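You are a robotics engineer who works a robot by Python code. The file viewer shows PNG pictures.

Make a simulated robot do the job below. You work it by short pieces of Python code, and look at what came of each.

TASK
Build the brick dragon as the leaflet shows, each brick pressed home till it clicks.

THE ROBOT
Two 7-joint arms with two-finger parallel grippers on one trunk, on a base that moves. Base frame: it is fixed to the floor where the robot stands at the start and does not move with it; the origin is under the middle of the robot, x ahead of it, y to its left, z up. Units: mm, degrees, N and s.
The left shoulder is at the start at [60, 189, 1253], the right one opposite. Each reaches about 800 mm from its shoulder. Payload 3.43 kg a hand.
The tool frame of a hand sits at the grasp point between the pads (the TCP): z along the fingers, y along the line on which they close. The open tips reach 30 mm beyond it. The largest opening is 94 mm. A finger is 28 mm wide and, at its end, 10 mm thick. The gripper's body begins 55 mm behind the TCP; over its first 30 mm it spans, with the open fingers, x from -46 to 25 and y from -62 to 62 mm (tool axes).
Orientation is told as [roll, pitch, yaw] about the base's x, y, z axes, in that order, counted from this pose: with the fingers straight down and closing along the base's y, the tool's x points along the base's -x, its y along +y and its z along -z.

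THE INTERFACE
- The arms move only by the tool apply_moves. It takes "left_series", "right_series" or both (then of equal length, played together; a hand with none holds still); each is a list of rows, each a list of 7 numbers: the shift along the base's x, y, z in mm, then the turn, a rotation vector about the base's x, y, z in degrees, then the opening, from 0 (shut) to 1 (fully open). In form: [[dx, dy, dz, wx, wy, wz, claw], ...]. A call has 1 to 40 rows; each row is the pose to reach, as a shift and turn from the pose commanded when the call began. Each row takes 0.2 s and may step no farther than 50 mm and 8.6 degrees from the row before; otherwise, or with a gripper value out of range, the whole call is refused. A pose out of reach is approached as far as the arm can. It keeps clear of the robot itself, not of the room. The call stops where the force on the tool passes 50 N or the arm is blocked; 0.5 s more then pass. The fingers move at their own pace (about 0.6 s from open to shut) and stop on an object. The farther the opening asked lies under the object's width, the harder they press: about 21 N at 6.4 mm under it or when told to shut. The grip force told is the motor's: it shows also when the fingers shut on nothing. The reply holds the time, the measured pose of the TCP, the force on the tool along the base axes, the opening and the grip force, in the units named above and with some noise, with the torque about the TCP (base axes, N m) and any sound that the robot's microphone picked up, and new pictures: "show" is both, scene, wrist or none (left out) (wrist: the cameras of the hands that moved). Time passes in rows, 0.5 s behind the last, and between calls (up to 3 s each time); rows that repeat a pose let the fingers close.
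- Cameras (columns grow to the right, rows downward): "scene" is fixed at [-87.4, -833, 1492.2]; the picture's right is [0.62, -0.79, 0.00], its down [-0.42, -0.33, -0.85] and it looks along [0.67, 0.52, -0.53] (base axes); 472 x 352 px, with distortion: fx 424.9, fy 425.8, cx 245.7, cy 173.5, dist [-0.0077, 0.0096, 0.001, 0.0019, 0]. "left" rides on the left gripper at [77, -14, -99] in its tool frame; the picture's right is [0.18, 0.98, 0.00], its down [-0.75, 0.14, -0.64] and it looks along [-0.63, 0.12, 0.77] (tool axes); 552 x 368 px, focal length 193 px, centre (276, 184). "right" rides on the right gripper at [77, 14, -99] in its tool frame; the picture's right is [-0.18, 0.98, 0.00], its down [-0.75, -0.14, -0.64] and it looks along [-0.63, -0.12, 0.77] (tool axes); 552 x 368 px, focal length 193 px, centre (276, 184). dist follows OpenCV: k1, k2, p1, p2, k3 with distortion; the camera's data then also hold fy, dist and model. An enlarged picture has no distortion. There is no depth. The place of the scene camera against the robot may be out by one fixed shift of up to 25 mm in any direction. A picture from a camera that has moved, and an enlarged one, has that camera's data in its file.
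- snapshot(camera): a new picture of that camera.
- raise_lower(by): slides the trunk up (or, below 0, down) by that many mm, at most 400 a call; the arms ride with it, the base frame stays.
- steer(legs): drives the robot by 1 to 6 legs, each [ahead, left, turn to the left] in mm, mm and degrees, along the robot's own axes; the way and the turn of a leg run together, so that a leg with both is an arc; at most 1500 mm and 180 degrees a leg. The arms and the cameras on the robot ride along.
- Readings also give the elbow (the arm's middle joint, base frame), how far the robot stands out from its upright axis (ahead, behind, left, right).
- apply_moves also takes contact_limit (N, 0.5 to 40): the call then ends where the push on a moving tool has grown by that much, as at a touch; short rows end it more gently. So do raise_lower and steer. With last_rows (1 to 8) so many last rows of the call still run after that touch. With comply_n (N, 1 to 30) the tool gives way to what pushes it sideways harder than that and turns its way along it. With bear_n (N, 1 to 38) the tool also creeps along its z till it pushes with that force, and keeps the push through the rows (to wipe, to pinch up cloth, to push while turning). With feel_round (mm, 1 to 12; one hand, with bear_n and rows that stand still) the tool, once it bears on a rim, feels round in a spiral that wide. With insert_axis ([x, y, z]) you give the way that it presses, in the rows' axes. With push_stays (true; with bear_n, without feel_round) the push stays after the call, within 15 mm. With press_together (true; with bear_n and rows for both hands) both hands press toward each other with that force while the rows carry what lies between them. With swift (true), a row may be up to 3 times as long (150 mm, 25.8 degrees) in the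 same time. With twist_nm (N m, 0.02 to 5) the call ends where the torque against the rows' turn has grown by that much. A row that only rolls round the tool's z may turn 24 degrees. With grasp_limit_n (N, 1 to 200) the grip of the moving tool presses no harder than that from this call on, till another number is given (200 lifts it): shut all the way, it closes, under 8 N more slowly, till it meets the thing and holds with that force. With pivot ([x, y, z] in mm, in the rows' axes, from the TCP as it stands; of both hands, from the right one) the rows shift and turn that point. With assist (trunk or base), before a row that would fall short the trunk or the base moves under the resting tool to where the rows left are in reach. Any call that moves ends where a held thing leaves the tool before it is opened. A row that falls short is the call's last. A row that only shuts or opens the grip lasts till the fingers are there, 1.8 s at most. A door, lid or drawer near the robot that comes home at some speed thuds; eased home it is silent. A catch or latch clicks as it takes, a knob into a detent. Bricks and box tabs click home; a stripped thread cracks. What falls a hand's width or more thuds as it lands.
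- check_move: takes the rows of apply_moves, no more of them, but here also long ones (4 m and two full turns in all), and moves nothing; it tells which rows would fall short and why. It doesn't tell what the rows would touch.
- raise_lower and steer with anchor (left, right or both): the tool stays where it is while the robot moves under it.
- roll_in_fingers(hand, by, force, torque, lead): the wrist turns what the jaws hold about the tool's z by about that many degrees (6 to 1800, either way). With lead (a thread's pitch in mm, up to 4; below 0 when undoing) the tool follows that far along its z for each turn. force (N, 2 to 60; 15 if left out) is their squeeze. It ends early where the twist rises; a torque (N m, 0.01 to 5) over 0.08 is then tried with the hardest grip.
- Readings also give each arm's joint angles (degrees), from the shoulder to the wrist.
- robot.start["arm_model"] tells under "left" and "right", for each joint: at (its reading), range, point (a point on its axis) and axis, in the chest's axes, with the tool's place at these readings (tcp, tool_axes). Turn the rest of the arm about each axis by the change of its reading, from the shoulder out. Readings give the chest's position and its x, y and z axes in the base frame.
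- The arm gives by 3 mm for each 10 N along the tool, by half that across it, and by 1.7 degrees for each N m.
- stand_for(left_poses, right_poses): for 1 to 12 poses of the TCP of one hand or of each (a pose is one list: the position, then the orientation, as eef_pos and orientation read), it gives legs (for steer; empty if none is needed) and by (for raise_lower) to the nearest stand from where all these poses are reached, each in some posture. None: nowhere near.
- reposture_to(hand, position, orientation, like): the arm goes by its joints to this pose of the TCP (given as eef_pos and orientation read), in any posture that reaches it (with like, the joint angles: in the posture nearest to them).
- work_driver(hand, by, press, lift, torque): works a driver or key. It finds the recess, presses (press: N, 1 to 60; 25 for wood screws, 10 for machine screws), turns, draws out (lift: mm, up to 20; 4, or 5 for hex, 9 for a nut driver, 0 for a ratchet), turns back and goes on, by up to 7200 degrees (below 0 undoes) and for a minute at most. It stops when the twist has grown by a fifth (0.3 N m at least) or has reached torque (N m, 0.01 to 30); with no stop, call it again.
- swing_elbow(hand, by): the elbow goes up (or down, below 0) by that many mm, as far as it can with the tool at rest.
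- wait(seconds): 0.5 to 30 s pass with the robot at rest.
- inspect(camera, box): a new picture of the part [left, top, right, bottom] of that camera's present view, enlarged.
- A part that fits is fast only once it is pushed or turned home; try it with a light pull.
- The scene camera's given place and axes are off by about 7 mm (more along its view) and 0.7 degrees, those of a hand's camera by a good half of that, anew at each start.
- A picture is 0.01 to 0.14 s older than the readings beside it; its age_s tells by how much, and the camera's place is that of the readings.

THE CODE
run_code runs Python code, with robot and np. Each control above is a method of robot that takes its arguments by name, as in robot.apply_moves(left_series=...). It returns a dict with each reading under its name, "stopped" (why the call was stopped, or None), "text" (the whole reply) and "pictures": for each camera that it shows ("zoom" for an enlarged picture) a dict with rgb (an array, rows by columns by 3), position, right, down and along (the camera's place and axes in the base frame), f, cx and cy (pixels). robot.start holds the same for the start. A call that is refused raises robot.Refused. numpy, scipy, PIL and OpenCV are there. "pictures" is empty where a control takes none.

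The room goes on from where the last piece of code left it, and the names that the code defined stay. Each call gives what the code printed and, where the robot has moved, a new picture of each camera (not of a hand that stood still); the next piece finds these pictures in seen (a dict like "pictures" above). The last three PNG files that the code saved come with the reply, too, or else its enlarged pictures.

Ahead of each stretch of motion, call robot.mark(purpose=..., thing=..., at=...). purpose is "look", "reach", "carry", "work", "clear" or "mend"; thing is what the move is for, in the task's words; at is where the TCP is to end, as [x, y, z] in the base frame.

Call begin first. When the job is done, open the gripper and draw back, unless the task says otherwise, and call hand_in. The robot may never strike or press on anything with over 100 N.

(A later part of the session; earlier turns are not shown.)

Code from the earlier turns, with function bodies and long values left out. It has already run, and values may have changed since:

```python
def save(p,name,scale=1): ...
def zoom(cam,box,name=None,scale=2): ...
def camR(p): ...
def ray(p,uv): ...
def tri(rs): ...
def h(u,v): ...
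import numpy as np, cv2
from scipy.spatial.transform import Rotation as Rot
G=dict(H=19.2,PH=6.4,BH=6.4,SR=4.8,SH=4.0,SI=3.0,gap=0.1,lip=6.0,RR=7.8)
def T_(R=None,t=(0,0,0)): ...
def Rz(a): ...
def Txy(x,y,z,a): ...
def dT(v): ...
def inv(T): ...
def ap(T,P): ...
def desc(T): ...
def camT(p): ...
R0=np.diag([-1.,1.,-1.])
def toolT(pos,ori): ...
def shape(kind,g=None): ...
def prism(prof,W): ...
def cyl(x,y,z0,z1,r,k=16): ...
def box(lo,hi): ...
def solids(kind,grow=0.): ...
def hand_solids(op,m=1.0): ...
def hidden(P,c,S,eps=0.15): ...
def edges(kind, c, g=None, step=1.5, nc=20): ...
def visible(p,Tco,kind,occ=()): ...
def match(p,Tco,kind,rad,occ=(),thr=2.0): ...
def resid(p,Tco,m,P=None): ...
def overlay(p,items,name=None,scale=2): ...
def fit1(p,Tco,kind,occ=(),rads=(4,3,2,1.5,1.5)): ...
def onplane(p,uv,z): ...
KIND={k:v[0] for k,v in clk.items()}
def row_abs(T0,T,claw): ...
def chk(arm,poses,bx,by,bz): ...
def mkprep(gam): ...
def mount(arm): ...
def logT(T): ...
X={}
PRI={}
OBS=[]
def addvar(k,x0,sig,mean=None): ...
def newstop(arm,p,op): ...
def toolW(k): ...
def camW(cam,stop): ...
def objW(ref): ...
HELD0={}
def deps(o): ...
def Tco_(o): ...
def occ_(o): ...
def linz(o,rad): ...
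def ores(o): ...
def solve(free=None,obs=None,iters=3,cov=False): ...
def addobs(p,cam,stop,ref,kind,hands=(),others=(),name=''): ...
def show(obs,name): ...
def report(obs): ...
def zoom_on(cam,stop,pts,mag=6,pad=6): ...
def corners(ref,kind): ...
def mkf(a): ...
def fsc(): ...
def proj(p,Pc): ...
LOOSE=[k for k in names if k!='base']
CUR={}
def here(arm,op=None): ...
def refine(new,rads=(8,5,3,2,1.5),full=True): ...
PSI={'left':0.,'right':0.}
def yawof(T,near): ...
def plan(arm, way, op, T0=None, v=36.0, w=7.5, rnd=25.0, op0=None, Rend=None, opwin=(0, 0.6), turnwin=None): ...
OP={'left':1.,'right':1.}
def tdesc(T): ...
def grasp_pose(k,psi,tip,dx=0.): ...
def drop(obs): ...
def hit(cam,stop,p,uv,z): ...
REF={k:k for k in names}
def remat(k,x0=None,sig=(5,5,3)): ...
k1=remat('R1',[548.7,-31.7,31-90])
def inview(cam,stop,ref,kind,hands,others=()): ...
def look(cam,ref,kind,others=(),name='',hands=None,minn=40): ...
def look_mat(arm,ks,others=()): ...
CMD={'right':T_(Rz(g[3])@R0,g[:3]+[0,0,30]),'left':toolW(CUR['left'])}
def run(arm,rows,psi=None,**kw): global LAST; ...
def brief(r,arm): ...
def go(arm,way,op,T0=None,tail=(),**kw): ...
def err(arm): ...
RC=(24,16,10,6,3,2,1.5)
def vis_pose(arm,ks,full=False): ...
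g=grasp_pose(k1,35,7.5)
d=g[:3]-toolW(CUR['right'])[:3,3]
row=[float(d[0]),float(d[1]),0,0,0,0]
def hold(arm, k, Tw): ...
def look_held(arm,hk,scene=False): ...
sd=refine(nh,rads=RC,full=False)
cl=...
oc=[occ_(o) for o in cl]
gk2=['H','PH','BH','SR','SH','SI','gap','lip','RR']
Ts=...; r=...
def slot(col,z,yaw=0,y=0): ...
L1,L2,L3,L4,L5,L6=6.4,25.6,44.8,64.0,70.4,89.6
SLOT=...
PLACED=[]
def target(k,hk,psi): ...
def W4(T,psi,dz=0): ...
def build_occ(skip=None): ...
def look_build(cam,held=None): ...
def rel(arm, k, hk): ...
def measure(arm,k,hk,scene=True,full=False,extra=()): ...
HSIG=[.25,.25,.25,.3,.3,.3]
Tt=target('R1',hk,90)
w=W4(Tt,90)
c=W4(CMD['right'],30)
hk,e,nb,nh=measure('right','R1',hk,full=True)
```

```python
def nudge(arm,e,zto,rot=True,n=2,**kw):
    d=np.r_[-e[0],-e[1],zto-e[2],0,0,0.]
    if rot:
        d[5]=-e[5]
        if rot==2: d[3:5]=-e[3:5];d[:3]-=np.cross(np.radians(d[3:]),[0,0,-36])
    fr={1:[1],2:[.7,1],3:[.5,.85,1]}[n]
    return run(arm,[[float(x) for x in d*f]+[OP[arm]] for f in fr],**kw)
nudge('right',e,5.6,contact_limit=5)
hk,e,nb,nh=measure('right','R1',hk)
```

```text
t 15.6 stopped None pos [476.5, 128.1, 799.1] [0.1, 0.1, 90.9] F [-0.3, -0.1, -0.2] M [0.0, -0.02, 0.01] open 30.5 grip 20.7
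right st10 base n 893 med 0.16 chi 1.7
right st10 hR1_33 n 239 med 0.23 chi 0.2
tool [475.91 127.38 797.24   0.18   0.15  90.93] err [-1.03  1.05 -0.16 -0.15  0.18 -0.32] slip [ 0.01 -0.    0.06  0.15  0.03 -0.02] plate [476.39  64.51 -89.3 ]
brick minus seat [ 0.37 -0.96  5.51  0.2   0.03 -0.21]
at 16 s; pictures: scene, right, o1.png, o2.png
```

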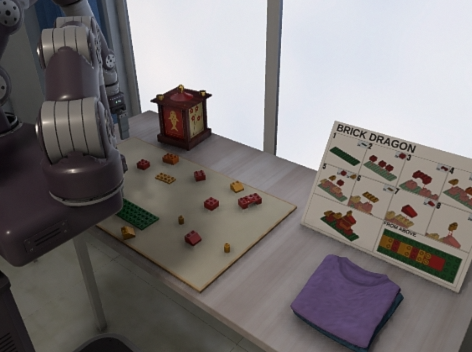

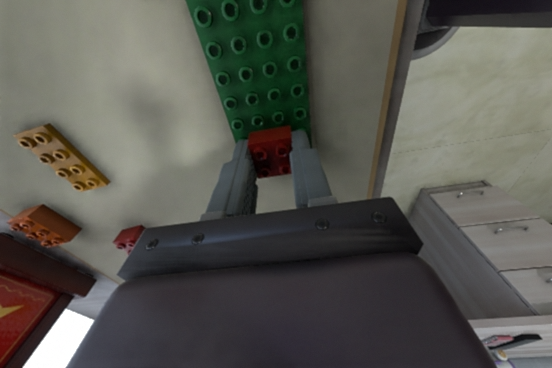

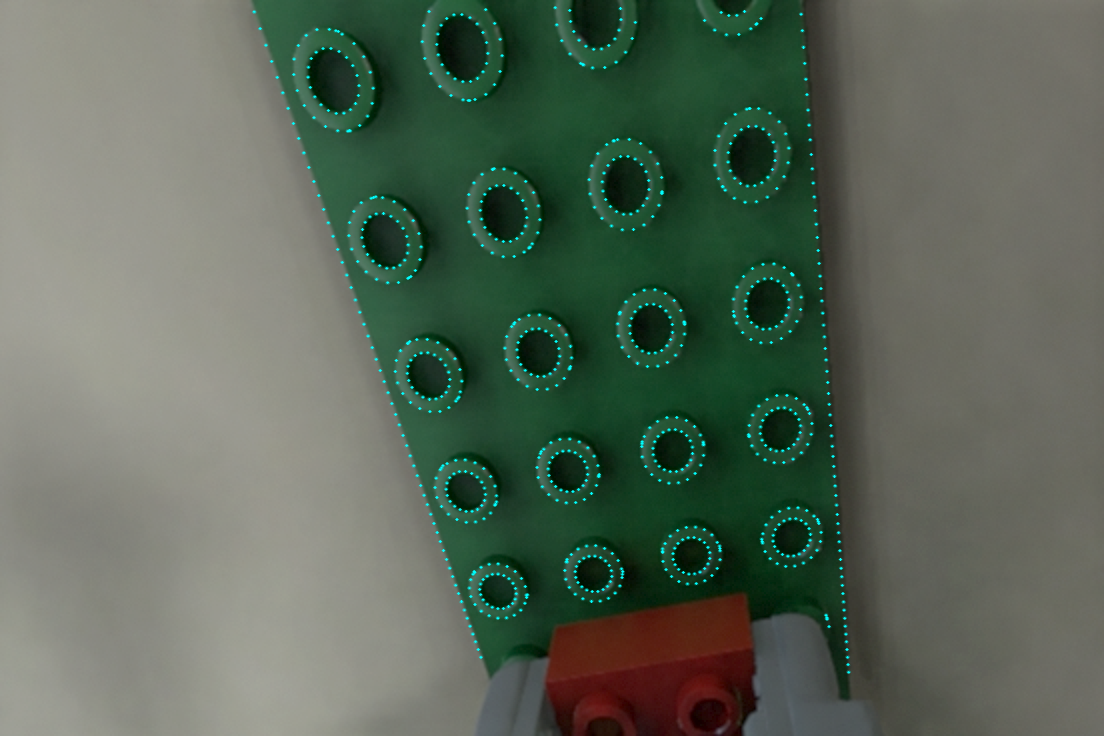

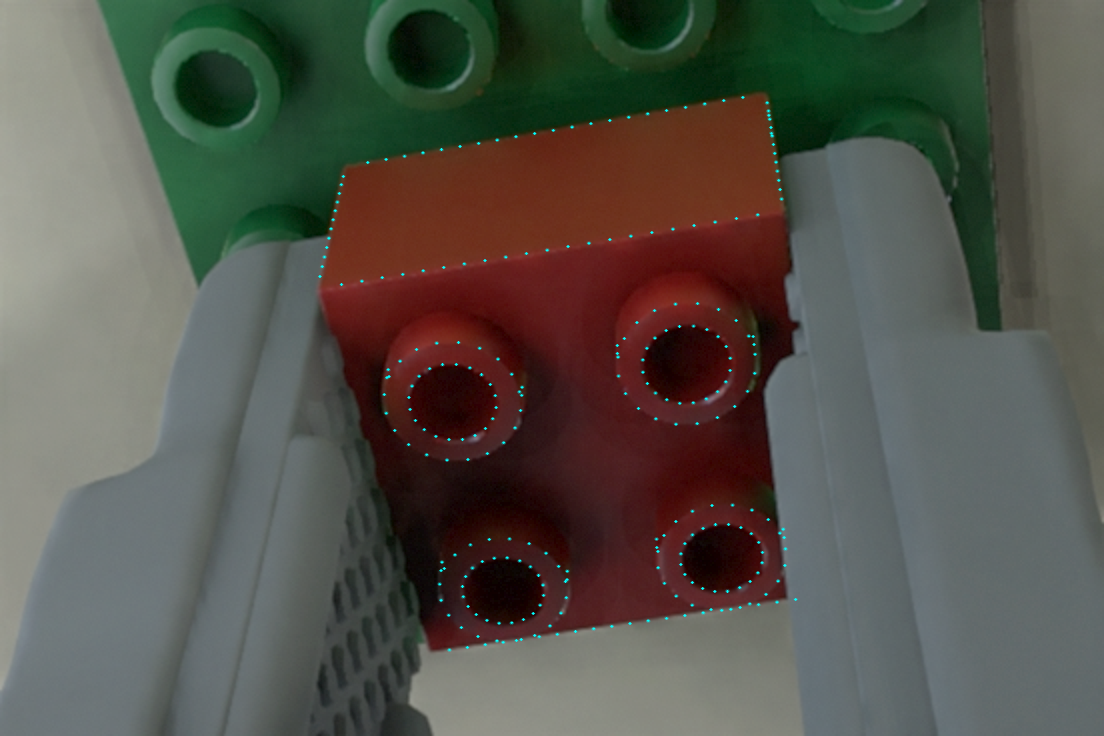

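```python
robot.mark(purpose='work',thing='press the first red 2x2 brick home',at=[float(x) for x in w[:3]])
r=run('right',[[-.25,.7,-.3,0,0,.1,0],[-.25,.7,-1.5,0,0,.1,0],[-.25,.7,-3.0,0,0,.1,0]],contact_limit=6)
hk,e,nb,nh=measure('right','R1',hk)
```

```text
t 16.4 stopped None pos [476.4, 127.5, 796.8] [-0.1, 0.1, 91.5] F [-0.3, -0.5, 3.8] M [-0.05, 0.02, 0.0] open 30.5 grip 20.7
right st11 base n 891 med 0.15 chi 1.8
right st11 hR1_35 n 242 med 0.25 chi 0.0
tool [476.05 127.76 795.9   -0.03  -0.06  91.44] err [-0.64  0.73  1.49  0.06 -0.03  0.08] slip [-0.   -0.    0.01  0.02  0.01  0.01] plate [476.39  64.51 -89.3 ]
brick minus seat [ 0.64 -0.44  4.17  0.43 -0.17  0.3 ]
at 16 s; pictures: scene, o1.png, o2.png
```

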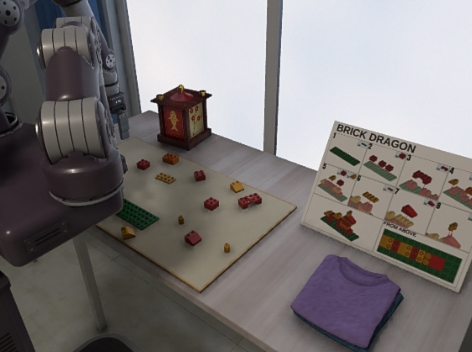

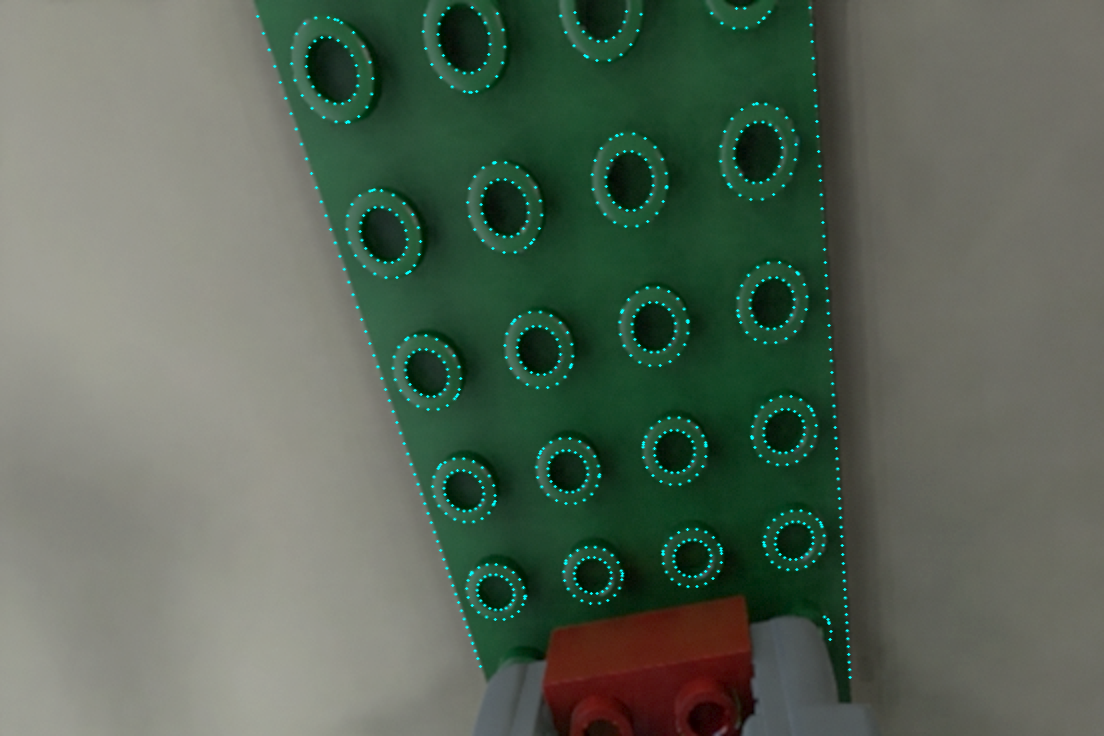

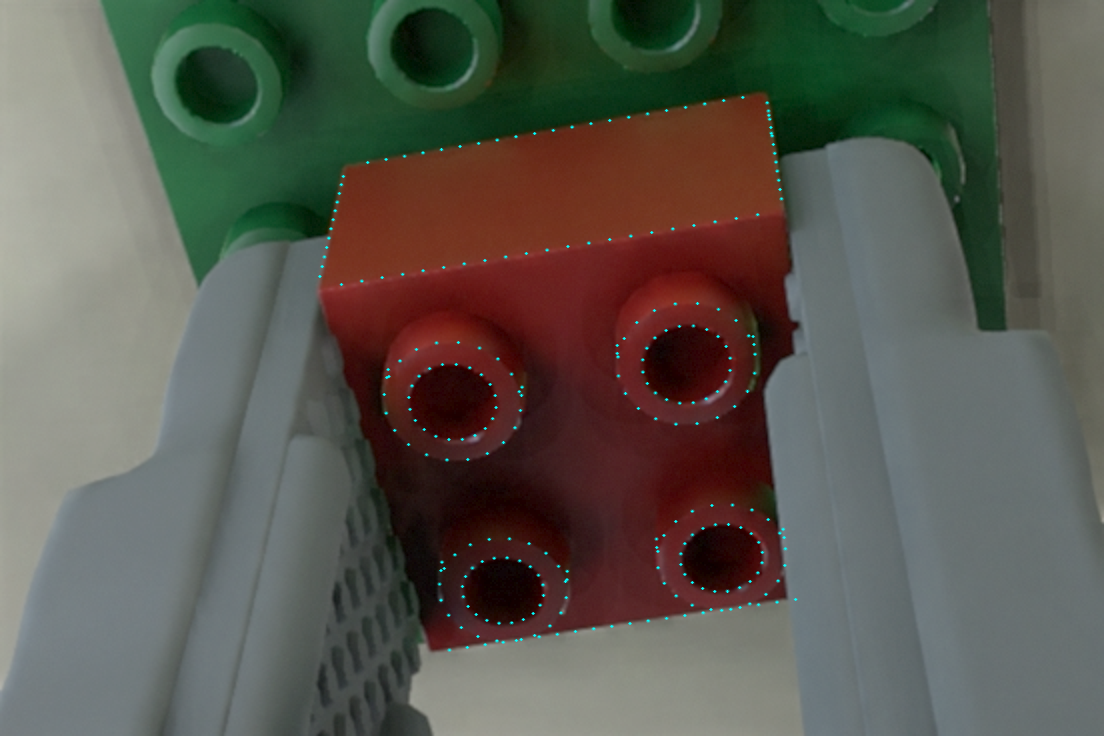

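```python
r=run('right',[[-.5,.3,0,0,0,0,0]]*7,bear_n=24)
hk,e,nb,nh=measure('right','R1',hk)
```

```text
t 18.0 stopped None pos [476.5, 127.6, 796.5] [-0.2, -0.2, 91.4] F [0.2, -4.2, 24.0] M [-0.08, 0.06, -0.01] open 30.4 grip 20.8
   >> left_mean force: [-0.27, -0.05, -0.29]
   >> right_mean force: [0.55, -4.1, 23.23]
right st12 base n 902 med 0.18 chi 1.4
right st12 hR1_37 n 246 med 0.24 chi 1.1
tool [475.98 127.76 795.63  -0.29  -0.26  91.44] err [-0.21  0.43  1.23  0.27 -0.28  0.08] slip [-0.11 -0.05  0.21  0.1   0.52  0.21] plate [476.39  64.51 -89.3 ]
brick minus seat [ 0.64 -0.36  4.11  0.73  0.1   0.51]
at 18 s; pictures: scene, o1.png, o2.png
```

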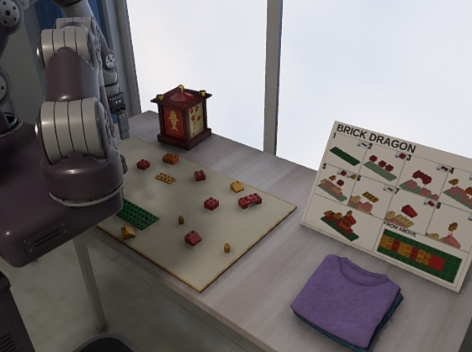

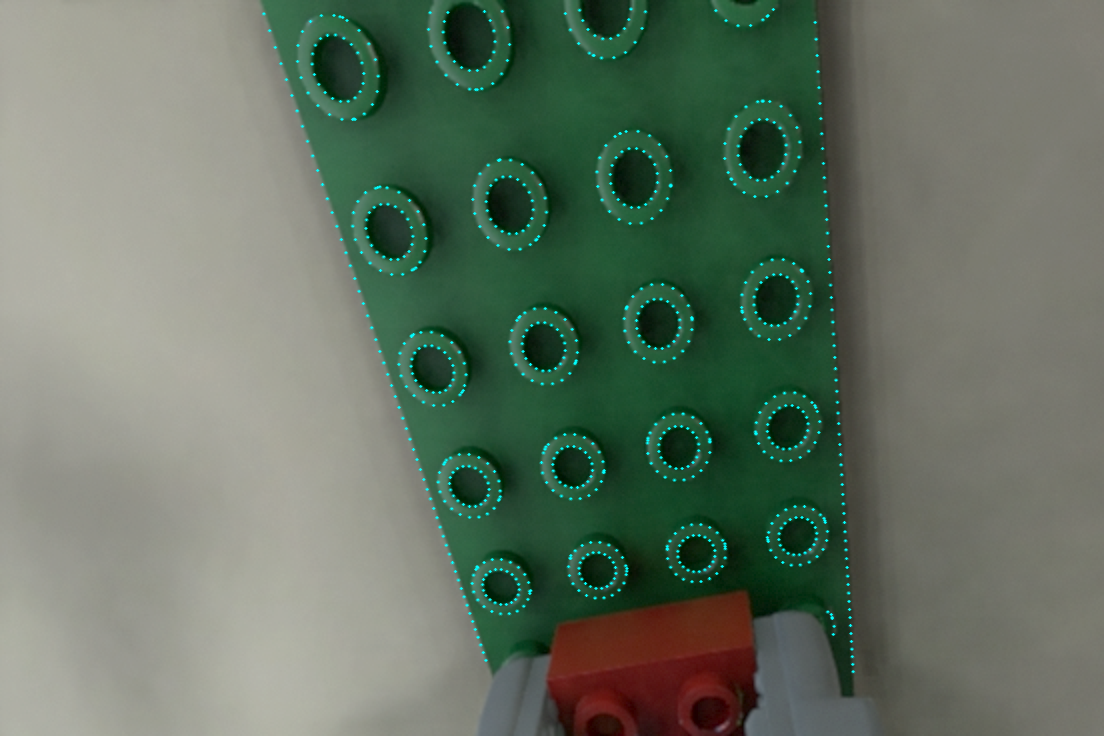

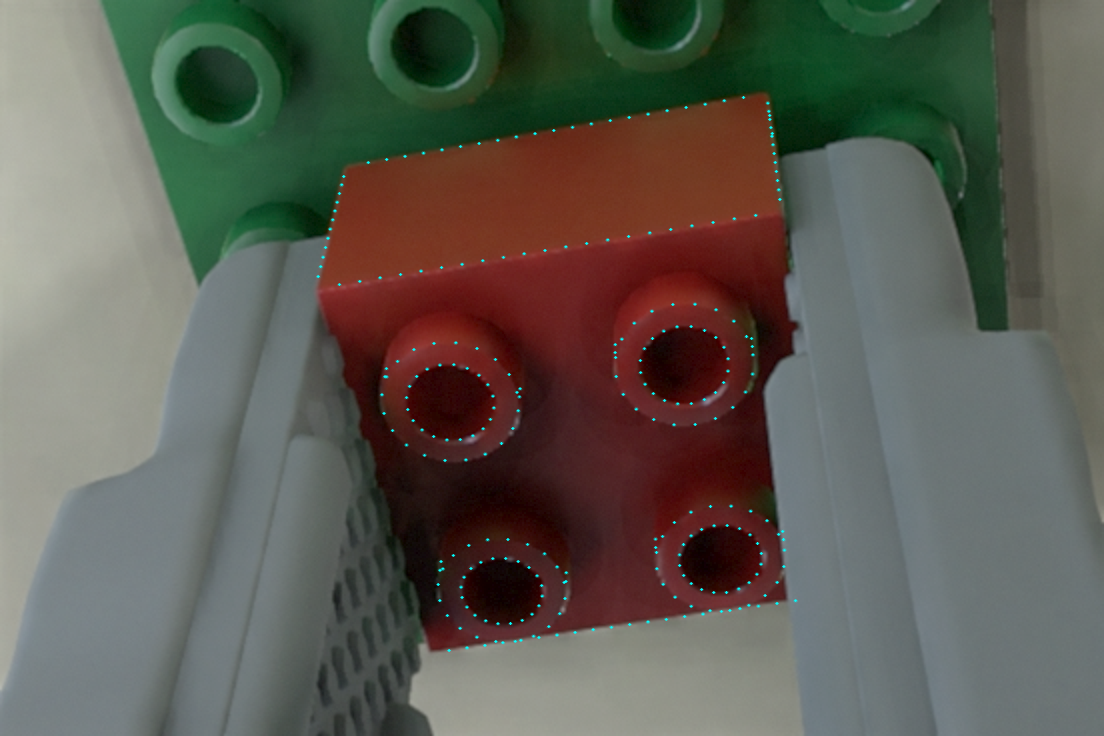

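```python
r=run('right',[[0,0,0,0,0,0,0]]*2,bear_n=30,feel_round=2)
hk,e,nb,nh=measure('right','R1',hk)
```

```text
t 22.7 stopped stopped in row 2 (right hand): it sank and bears again, or is held from two sides; the commanded pose is now the measured one pos [478.4, 131.5, 791.5] [0.0, -0.3, 91.0] F [1.2, 0.6, 2.0] M [0.04, -0.01, -0.01] open 30.4 grip 21.1
   >> left_mean force: [0.17, -0.12, 0.06]
   >> right_mean force: [-0.16, -1.16, 12.85]
   >> the right tool went since the first touch: [1.3, 3.6, -5.1]
   >> heard: click
   >> stopped in row 2 (right hand): it sank and bears again, or is held from two sides; the commanded pose is now the measured one
right st13 base n 896 med 0.20 chi 2.3
right st13 hR1_39 n 196 med 0.32 chi 3.2
tool [475.3  128.7  790.47  -0.12  -0.3   90.68] err [-0.89  1.37 -3.93  0.3  -0.11 -0.68] slip [ 0.02  0.48  1.73  1.8  -0.34  0.18] plate [476.39  64.51 -89.3 ]
brick minus seat [-0.12  1.04  0.69  2.56 -0.06 -0.08]
at 23 s; pictures: scene, right, o1.png, o2.png
```

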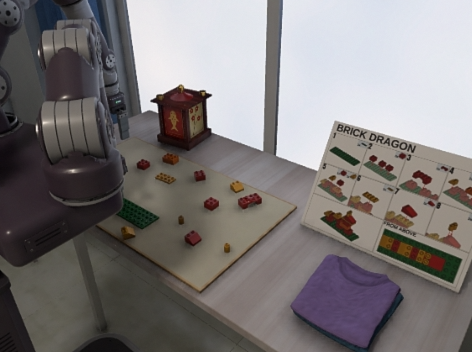

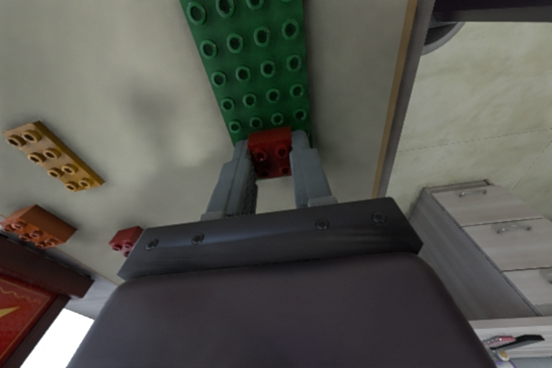

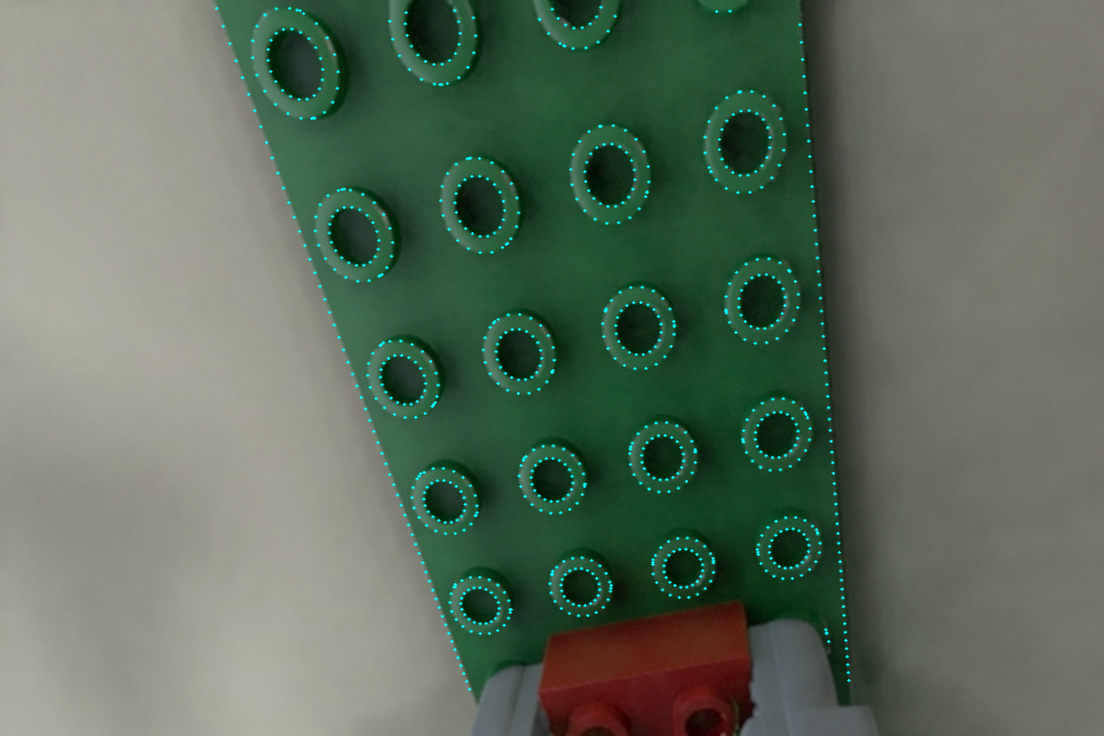

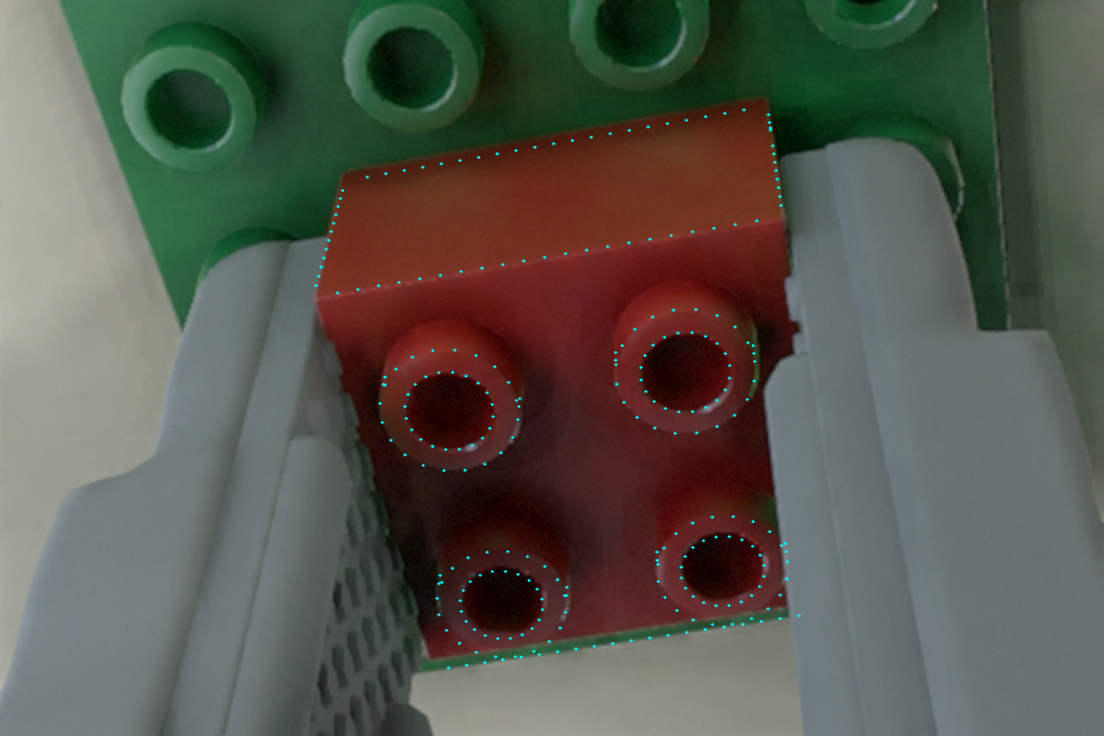

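```python
drop(nb+nh)
def seated(arm,k,scene=True,extra=None):
    # plate may have slid: new plate variable; brick k free against its slot
    remat('base',sig=(5,5,2));here(arm);nk='f%s_%d'%(k,len(X));addvar(nk,np.zeros(6),[1.5,1.5,1.5,1.5,1.5,1.5]);KIND[nk]=KIND[k]
    ref=('free',nk,SLOT[k],REF['base']);oth=[(ref,KIND[k])];obs=[]
    ex=look_mat(arm,[q for q in LOOSE if q!=k] if extra is None else extra,build_occ()+oth)
    if ex: refine(ex,rads=RC,full=False)
    for cam in [arm]+(['scene'] if scene else []):
        o=look(cam,('mat',REF['base']),'base',build_occ()+oth,'base')
        for q in PLACED: o+=look(cam,('on',REF['base'],SLOT[q]),KIND[q],build_occ(q)+oth,'on'+q,minn=60)
        obs+=o
    return obs,ref,nk
remat('base',sig=(5,5,2));X[CUR['right']][:]=0
ex=look_mat('right',['P','O','R2']);refine(ex,rads=RC,full=False)
X[REF['base']][:2]+=[2,3]
nk='fR1';addvar(nk,np.zeros(6),[1.5]*6);ref=('free',nk,SLOT['R1'],REF['base'])
nb=look('right',('mat',REF['base']),'base',[(ref,'b22')],'base');refine(nb,rads=RC,full=False)
nh=look('right',ref,'b22',(),'R1');sd=refine(nb+nh,rads=(6,3,2,1.5),full=False)
print(X[REF['base']],X[nk].round(2),sd[nk].round(2),tdesc(toolW(CUR['right'])))
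show([nh[0]],'o2.png')
zoom('scene',[95,185,174,244],'s1.png');
```

```text
right st13 P n 513 med 0.37 chi 0.8
right st13 O n 420 med 0.41 chi 1.2
right st13 base n 912 med 0.17 chi 1.9
right st13 base n 912 med 0.17 chi 1.9
right st13 R1 n 248 med 0.15 chi 0.0
[478.81936752  67.58455958 -88.96799365] [-0.39 -0.06 -0.16 -0.05  0.46 -0.24] [0.09 0.09 0.15 0.16 0.11 0.12] [477.44 131.78 790.28  -0.09  -0.3   90.94]
at 23 s; pictures: o2.png, s1.png
```

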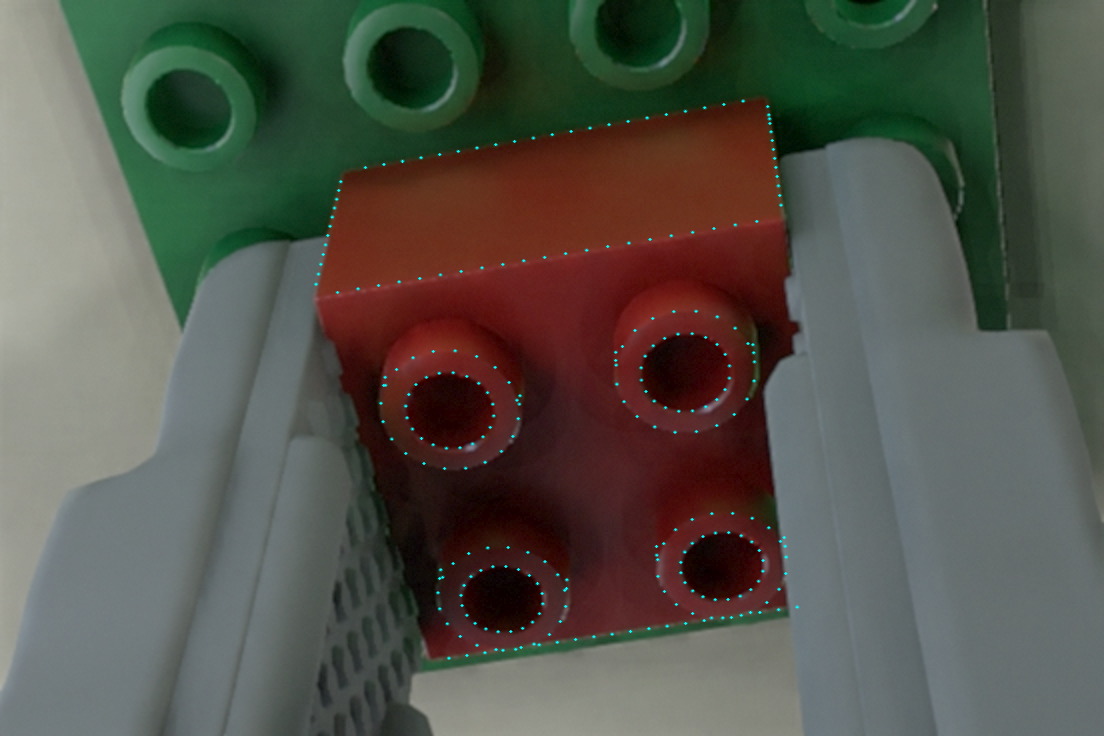

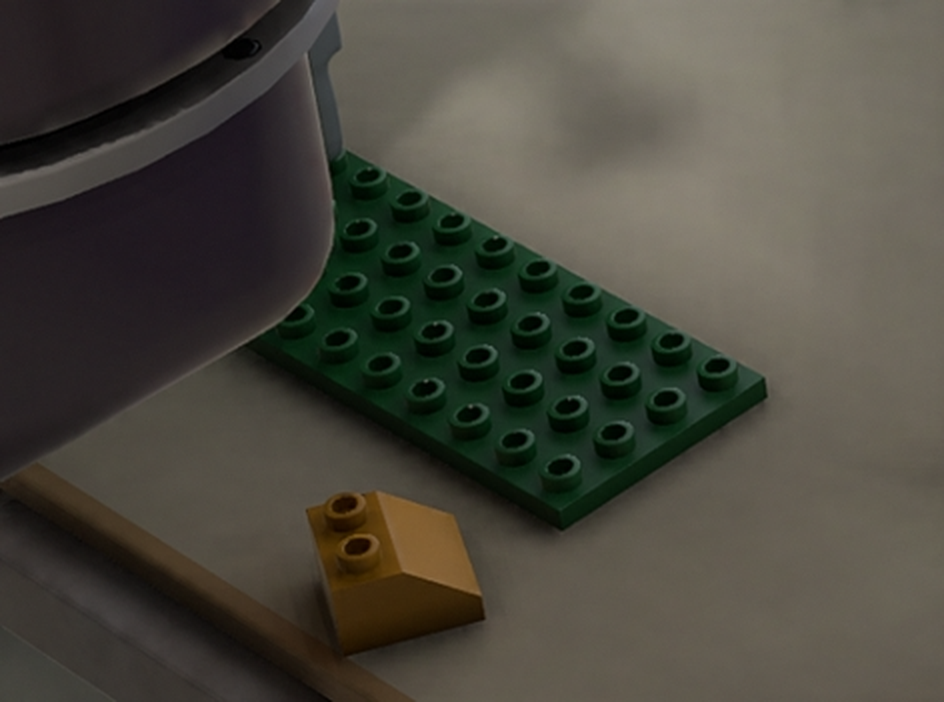

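```python
PLACED.append('R1');LOOSE.remove('R1');CMD['right']=toolW(CUR['right'])
def release(arm,k,name,op=0.52,up=32):
    c=W4(CMD[arm],PSI[arm]);robot.mark(purpose='clear',thing=name,at=[float(c[0]),float(c[1]),float(c[2]+up)])
    rows=[[0,0,0,0,0,0,op]]+[[0,0,float(up*f),0,0,0,op] for f in (.15,.5,.85,1)]
    return run(arm,rows)
def check_build(arm,newplate=True,scene=False):
    here(arm)
    ex=look_mat(arm,LOOSE,build_occ())
    if ex: refine(ex,rads=RC,full=False)
    if newplate: remat('base',sig=(5,5,2))
    nb=look_build(arm);refine(nb,rads=RC,full=False);print('plate',X[REF['base']].round(2),'err',err(arm));return nb
def pregrasp(arm,k,psi,tip,name,op=0.57,dx=0,via=(),up=30,rnd=25):
    g=grasp_pose(REF[k],psi,tip,dx);robot.mark(purpose='reach',thing=name,at=[float(x) for x in g[:3]])
    go(arm,list(via)+[g+[0,0,up+14,0],g+[0,0,up,0]],op,rnd=rnd)
    return see_loose(arm,k)
def see_loose(arm,k):
    here(arm);old=X[REF[k]].copy();remat(k,sig=(2,2,2 if KIND[k]!='round' else .01))
    new=look_mat(arm,[k]+[q for q in LOOSE if q!=k],build_occ());refine(new,rads=RC,full=False)
    print('moved',(X[REF[k]]-old).round(2),'tool',tdesc(toolW(CUR[arm])),'err',err(arm));show([new[0]],'o1.png');return new
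release('right','R1','first red 2x2 brick')
nb=check_build('right');show([nb[1]],'o2.png')
c=W4(CMD['right'],90)
new=pregrasp('right','R3',58,7.5,'second red 2x2 brick')
```

```text
t 24.3 stopped None pos [476.8, 128.8, 824.4] [0.0, -0.3, 90.9] F [0.4, 0.9, -0.3] M [-0.01, 0.01, -0.03] open 48.5 grip 0.0
right st14 R2 n 66 med 0.26 chi 3.2
right st14 O n 433 med 0.33 chi 1.1
right st14 P n 516 med 0.34 chi 1.1
right st14 base n 1199 med 0.22 chi 3.7
right st14 onR1 n 292 med 0.33 chi 3.9
plate [478.61  67.34 -88.91] err [-0.6  -1.2   0.82 -0.04 -0.04  0.02]
12 rows
t 27.0 stopped None pos [737.5, 29.6, 814.9] [0.0, 0.2, 57.5] F [0.0, -0.4, -0.4] M [-0.04, 0.01, -0.02] open 53.6 grip 0.2
   joints [-23.8, 79.4, 6.5, 46.7, -0.2, 47.3, -33.7] chest [184.4, -0.4, 1174.9]
right st15 R3 n 332 med 0.28 chi 2.9
right st15 P n 497 med 0.24 chi 1.1
right st15 SB n 208 med 0.34 chi 2.2
moved [-0.11  0.21 -0.  ] tool [738.03  29.08 815.06   0.01   0.19  57.65] err [-0.19 -0.41 -0.01 -0.15  0.11 -0.19]
at 27 s; pictures: scene, right, o2.png, o1.png
```

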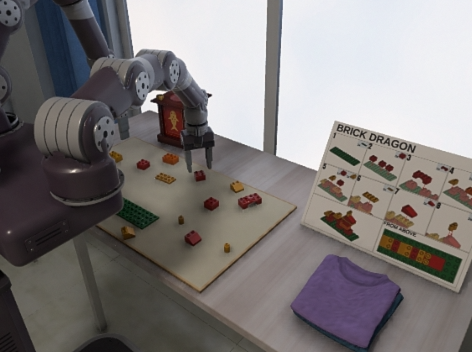

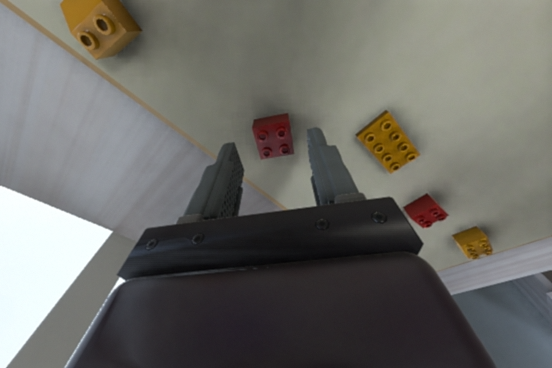

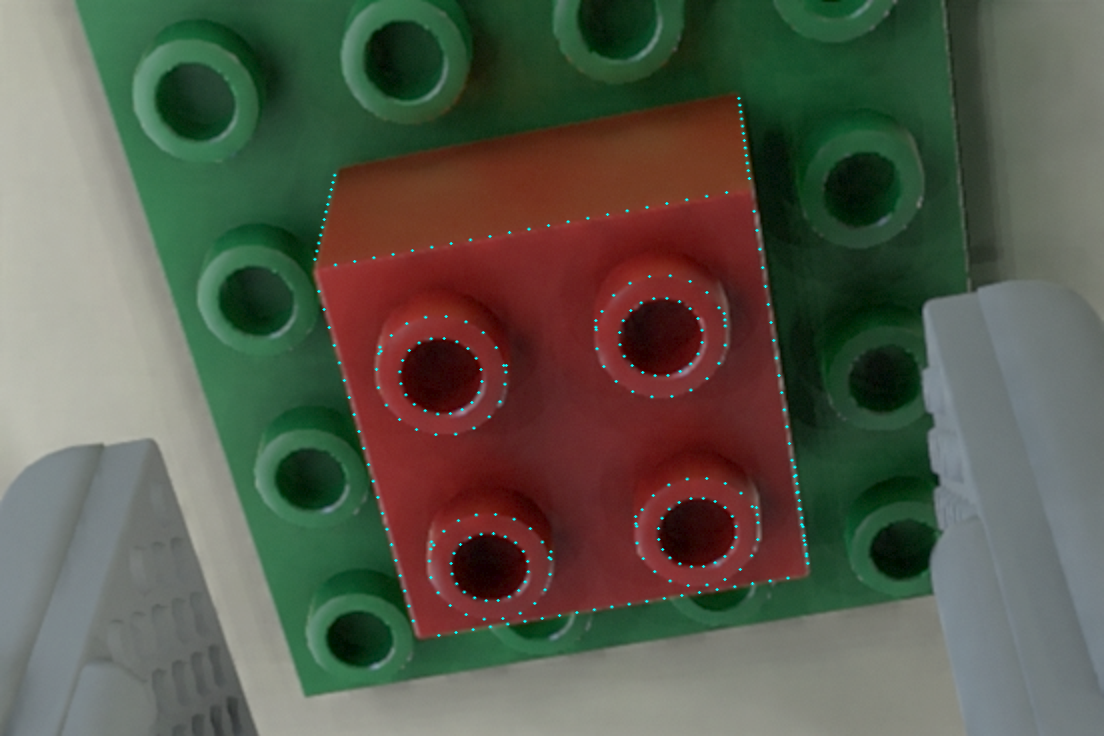

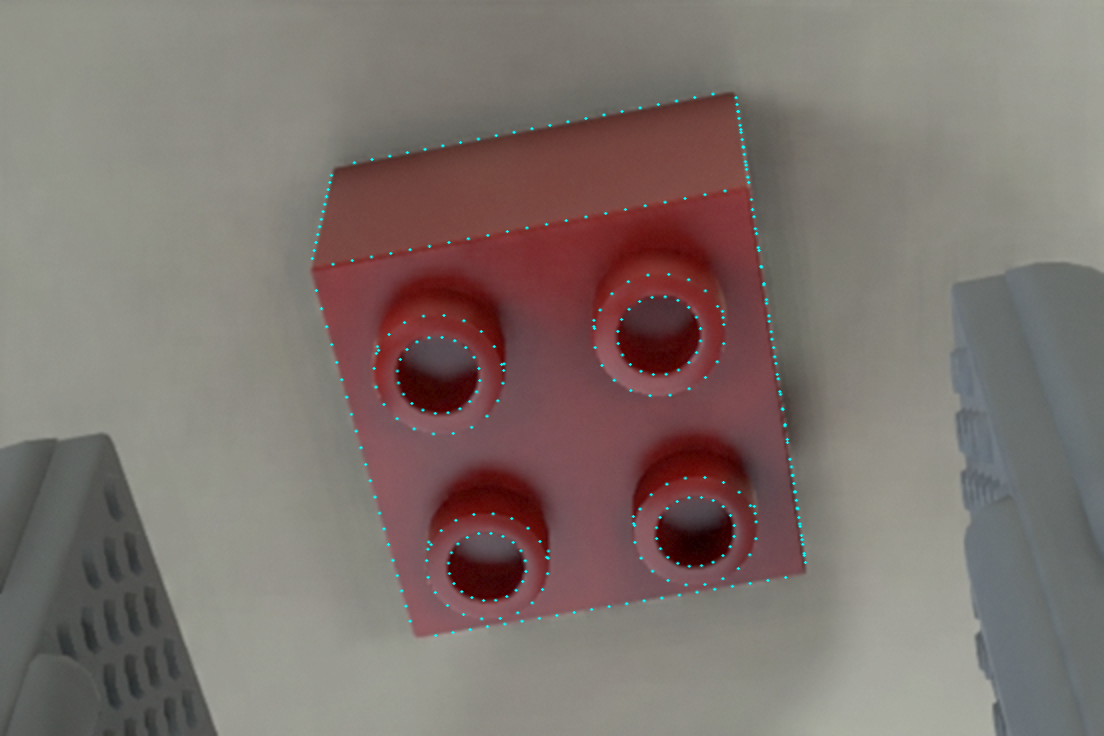

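```python
def grasp(arm,k,tip,dx=0,gain=.6,close=True,**kw):
    g=grasp_pose(REF[k],PSI[arm],tip,dx);e=err(arm);g[:2]-=gain*e[:2];g[2]-=kw.pop('zg',0)*e[2]
    rows,psi=plan(arm,[g],OP[arm],T0=CMD[arm],v=20)
    if close: rows+=[rows[-1][:6]+[0.]]
    r=run(arm,rows,psi,**kw)
    if close: return gripped(arm,k)
def gripped(arm,k):
    here(arm);ex=look_mat(arm,[q for q in LOOSE if q!=k],build_occ())+(look_build(arm) if True else [])
    if ex: refine(ex,rads=RC,full=False)
    Tw=objW(('mat',REF[k]));hk=hold(arm,k,Tw)
    PRI[hk]=(np.zeros(6),np.array([1.5,1.5,.3,.3,.12,.7]))
    nh=look_held(arm,hk,False);refine(nh,rads=RC,full=False)
    print('in hand',desc(T_(R0)@HELD0[hk]@dT(X[hk])),'world',desc(objW(('held',hk,CUR[arm]))),'err',err(arm));show([nh[0]],'o2.png')
    return hk
def carry(arm,k,hk,psi,name,lift=45,above=42,hover=8.5,via=(),rnd=20,bias=(0,0)):
    Tt=target(k,hk,psi);w=W4(Tt,psi);c=W4(CMD[arm],PSI[arm])
    robot.mark(purpose='carry',thing=name,at=[float(x) for x in w[:3]])
    w2=w+[bias[0],bias[1],0,0]
    rows,ps=plan(arm,[c+[0,0,lift,0]]+list(via)+[w2+[0,0,above,0],w2+[0,0,hover+2,0]],OP[arm],T0=CMD[arm],rnd=rnd,Rend=None)
    q=rows[-1];rows+=[[q[0],q[1],q[2]-d]+q[3:] for d in (1.6,2.0)]
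    ck=robot.check_move(**{arm+'_series':rows})['text']
    if 'every row' not in ck: print('CHECK:',ck);raise RuntimeError('not in reach')
    r=run(arm,rows,ps);print('   joints',r[arm+'_joint angles']);return w
HSIG=[.2,.2,.2,.2,.1,.25]
hk=grasp('right','R3',7.5)
```

```text
t 28.9 stopped None pos [738.1, 28.3, 785.3] [-0.1, 0.2, 57.7] F [0.9, -0.9, 0.5] M [0.03, 0.02, 0.01] open 30.8 grip 21.1
right st16 P n 428 med 0.26 chi 1.7
right st16 SB n 205 med 0.36 chi 3.6
right st16 hR3_47 n 233 med 0.32 chi 1.0
in hand [  1.05  -0.12 -37.94   0.46  -0.   -90.58] world [739.01  28.9  747.54   0.34  -0.08 -32.87] err [ 0.13 -1.78  0.41 -0.14 -0.   -0.13]
at 29 s; pictures: scene, right, o2.png
```

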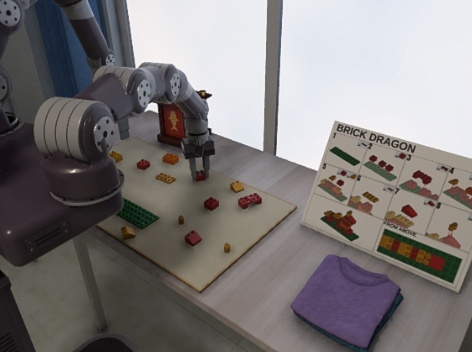

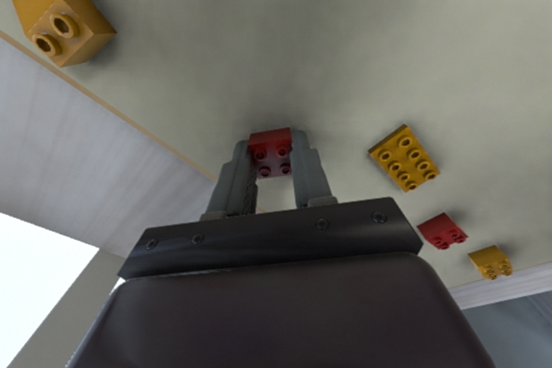

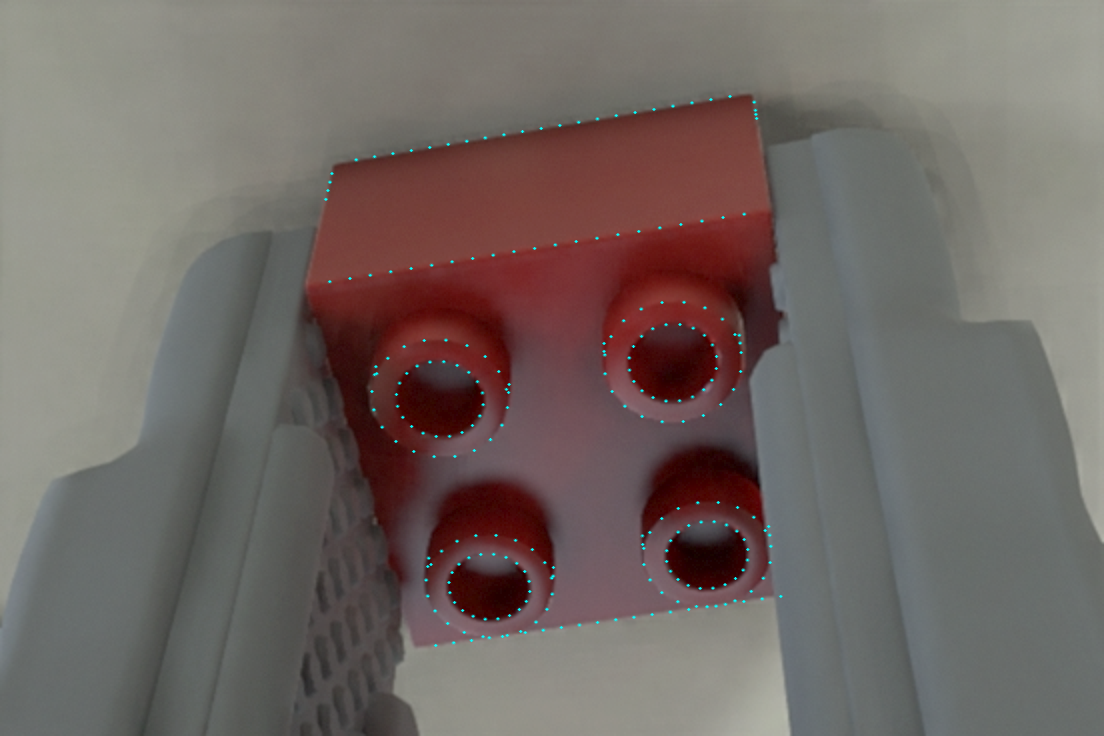

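```python
def hold(arm,k,Tw):
    nk='h%s_%d'%(k,len(X));T=inv(toolW(CUR[arm]))@Tw
    a=np.degrees(np.arctan2(T[1,0],-T[0,0]))
    if KIND[k] in('b22','round'): T=T@Txy(0,0,0,-a)
    else: T=T@Txy(0,0,0,180*np.round(a/180)-a)
    T[1,3]=0;HELD0[nk]=T;addvar(nk,np.zeros(6),[1.5,1.5,.2,.3,.05,.7 if KIND[k]!='round' else .01]);KIND[nk]=KIND[k];return nk
def gripped(arm,k):
    here(arm);ex=look_mat(arm,[q for q in LOOSE if q!=k],build_occ())+look_build(arm)
    if ex: refine(ex,rads=RC,full=False)
    hk=hold(arm,k,objW(('mat',REF[k])))
    nh=look_held(arm,hk,False);refine(nh,rads=RC,full=False)
    print('in hand',desc(T_(R0)@HELD0[hk]@dT(X[hk])),'world',desc(objW(('held',hk,CUR[arm]))),'err',err(arm));show([nh[0]],'o2.png')
    return hk
HSIG=[.2,.2,.1,.15,.03,.25]
# bias check on the seated first brick with the tilt held
PRI['fR1']=(np.zeros(6),np.array([1.5,1.5,.1,.2,.03,1.5]));solve(free=['fR1']);print('bias',X['fR1'].round(2))
hk=hold('right','R3',objW(('mat',REF['R3'])));nh=look_held('right',hk);refine(nh,rads=RC,full=False)
print('in hand',desc(T_(R0)@HELD0[hk]@dT(X[hk])))
LOOSE.remove('R3')
w=carry('right','R3',hk,90,'second red 2x2 brick onto the green plate')
hk,e,nb,nh=measure('right','R3',hk,extra=['P','R2'])
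```

```text
bias [-0.15 -0.1  -0.01 -0.1   0.03 -0.22]
right st16 hR3_48 n 235 med 0.30 chi 2.4
in hand [  1.01  -0.17 -37.98  -0.14  -0.18  -0.67]
t 31.9 stopped None pos [477.9, 65.2, 800.4] [0.1, 0.1, 91.5] F [-0.4, 0.2, 0.5] M [0.02, -0.03, -0.02] open 30.8 grip 20.8
   joints [-46.9, 47.1, 34.7, 91.3, 0.4, 6.9, -45.1]
right st17 base n 1063 med 0.20 chi 2.1
right st17 P n 414 med 0.34 chi 1.7
right st17 hR3_50 n 236 med 0.32 chi 2.7
tool [478.53  65.16 800.01   0.11   0.04  91.6 ] err [-0.04 -1.28 -0.45 -0.04  0.11 -0.17] slip [-0.05 -0.04  0.03  0.02 -0.03  0.23] plate [478.58  67.33 -88.94]
brick minus seat [ 0.05 -1.23  8.09  0.16 -0.    0.09]
at 32 s; pictures: scene, right, o1.png, o2.png
```

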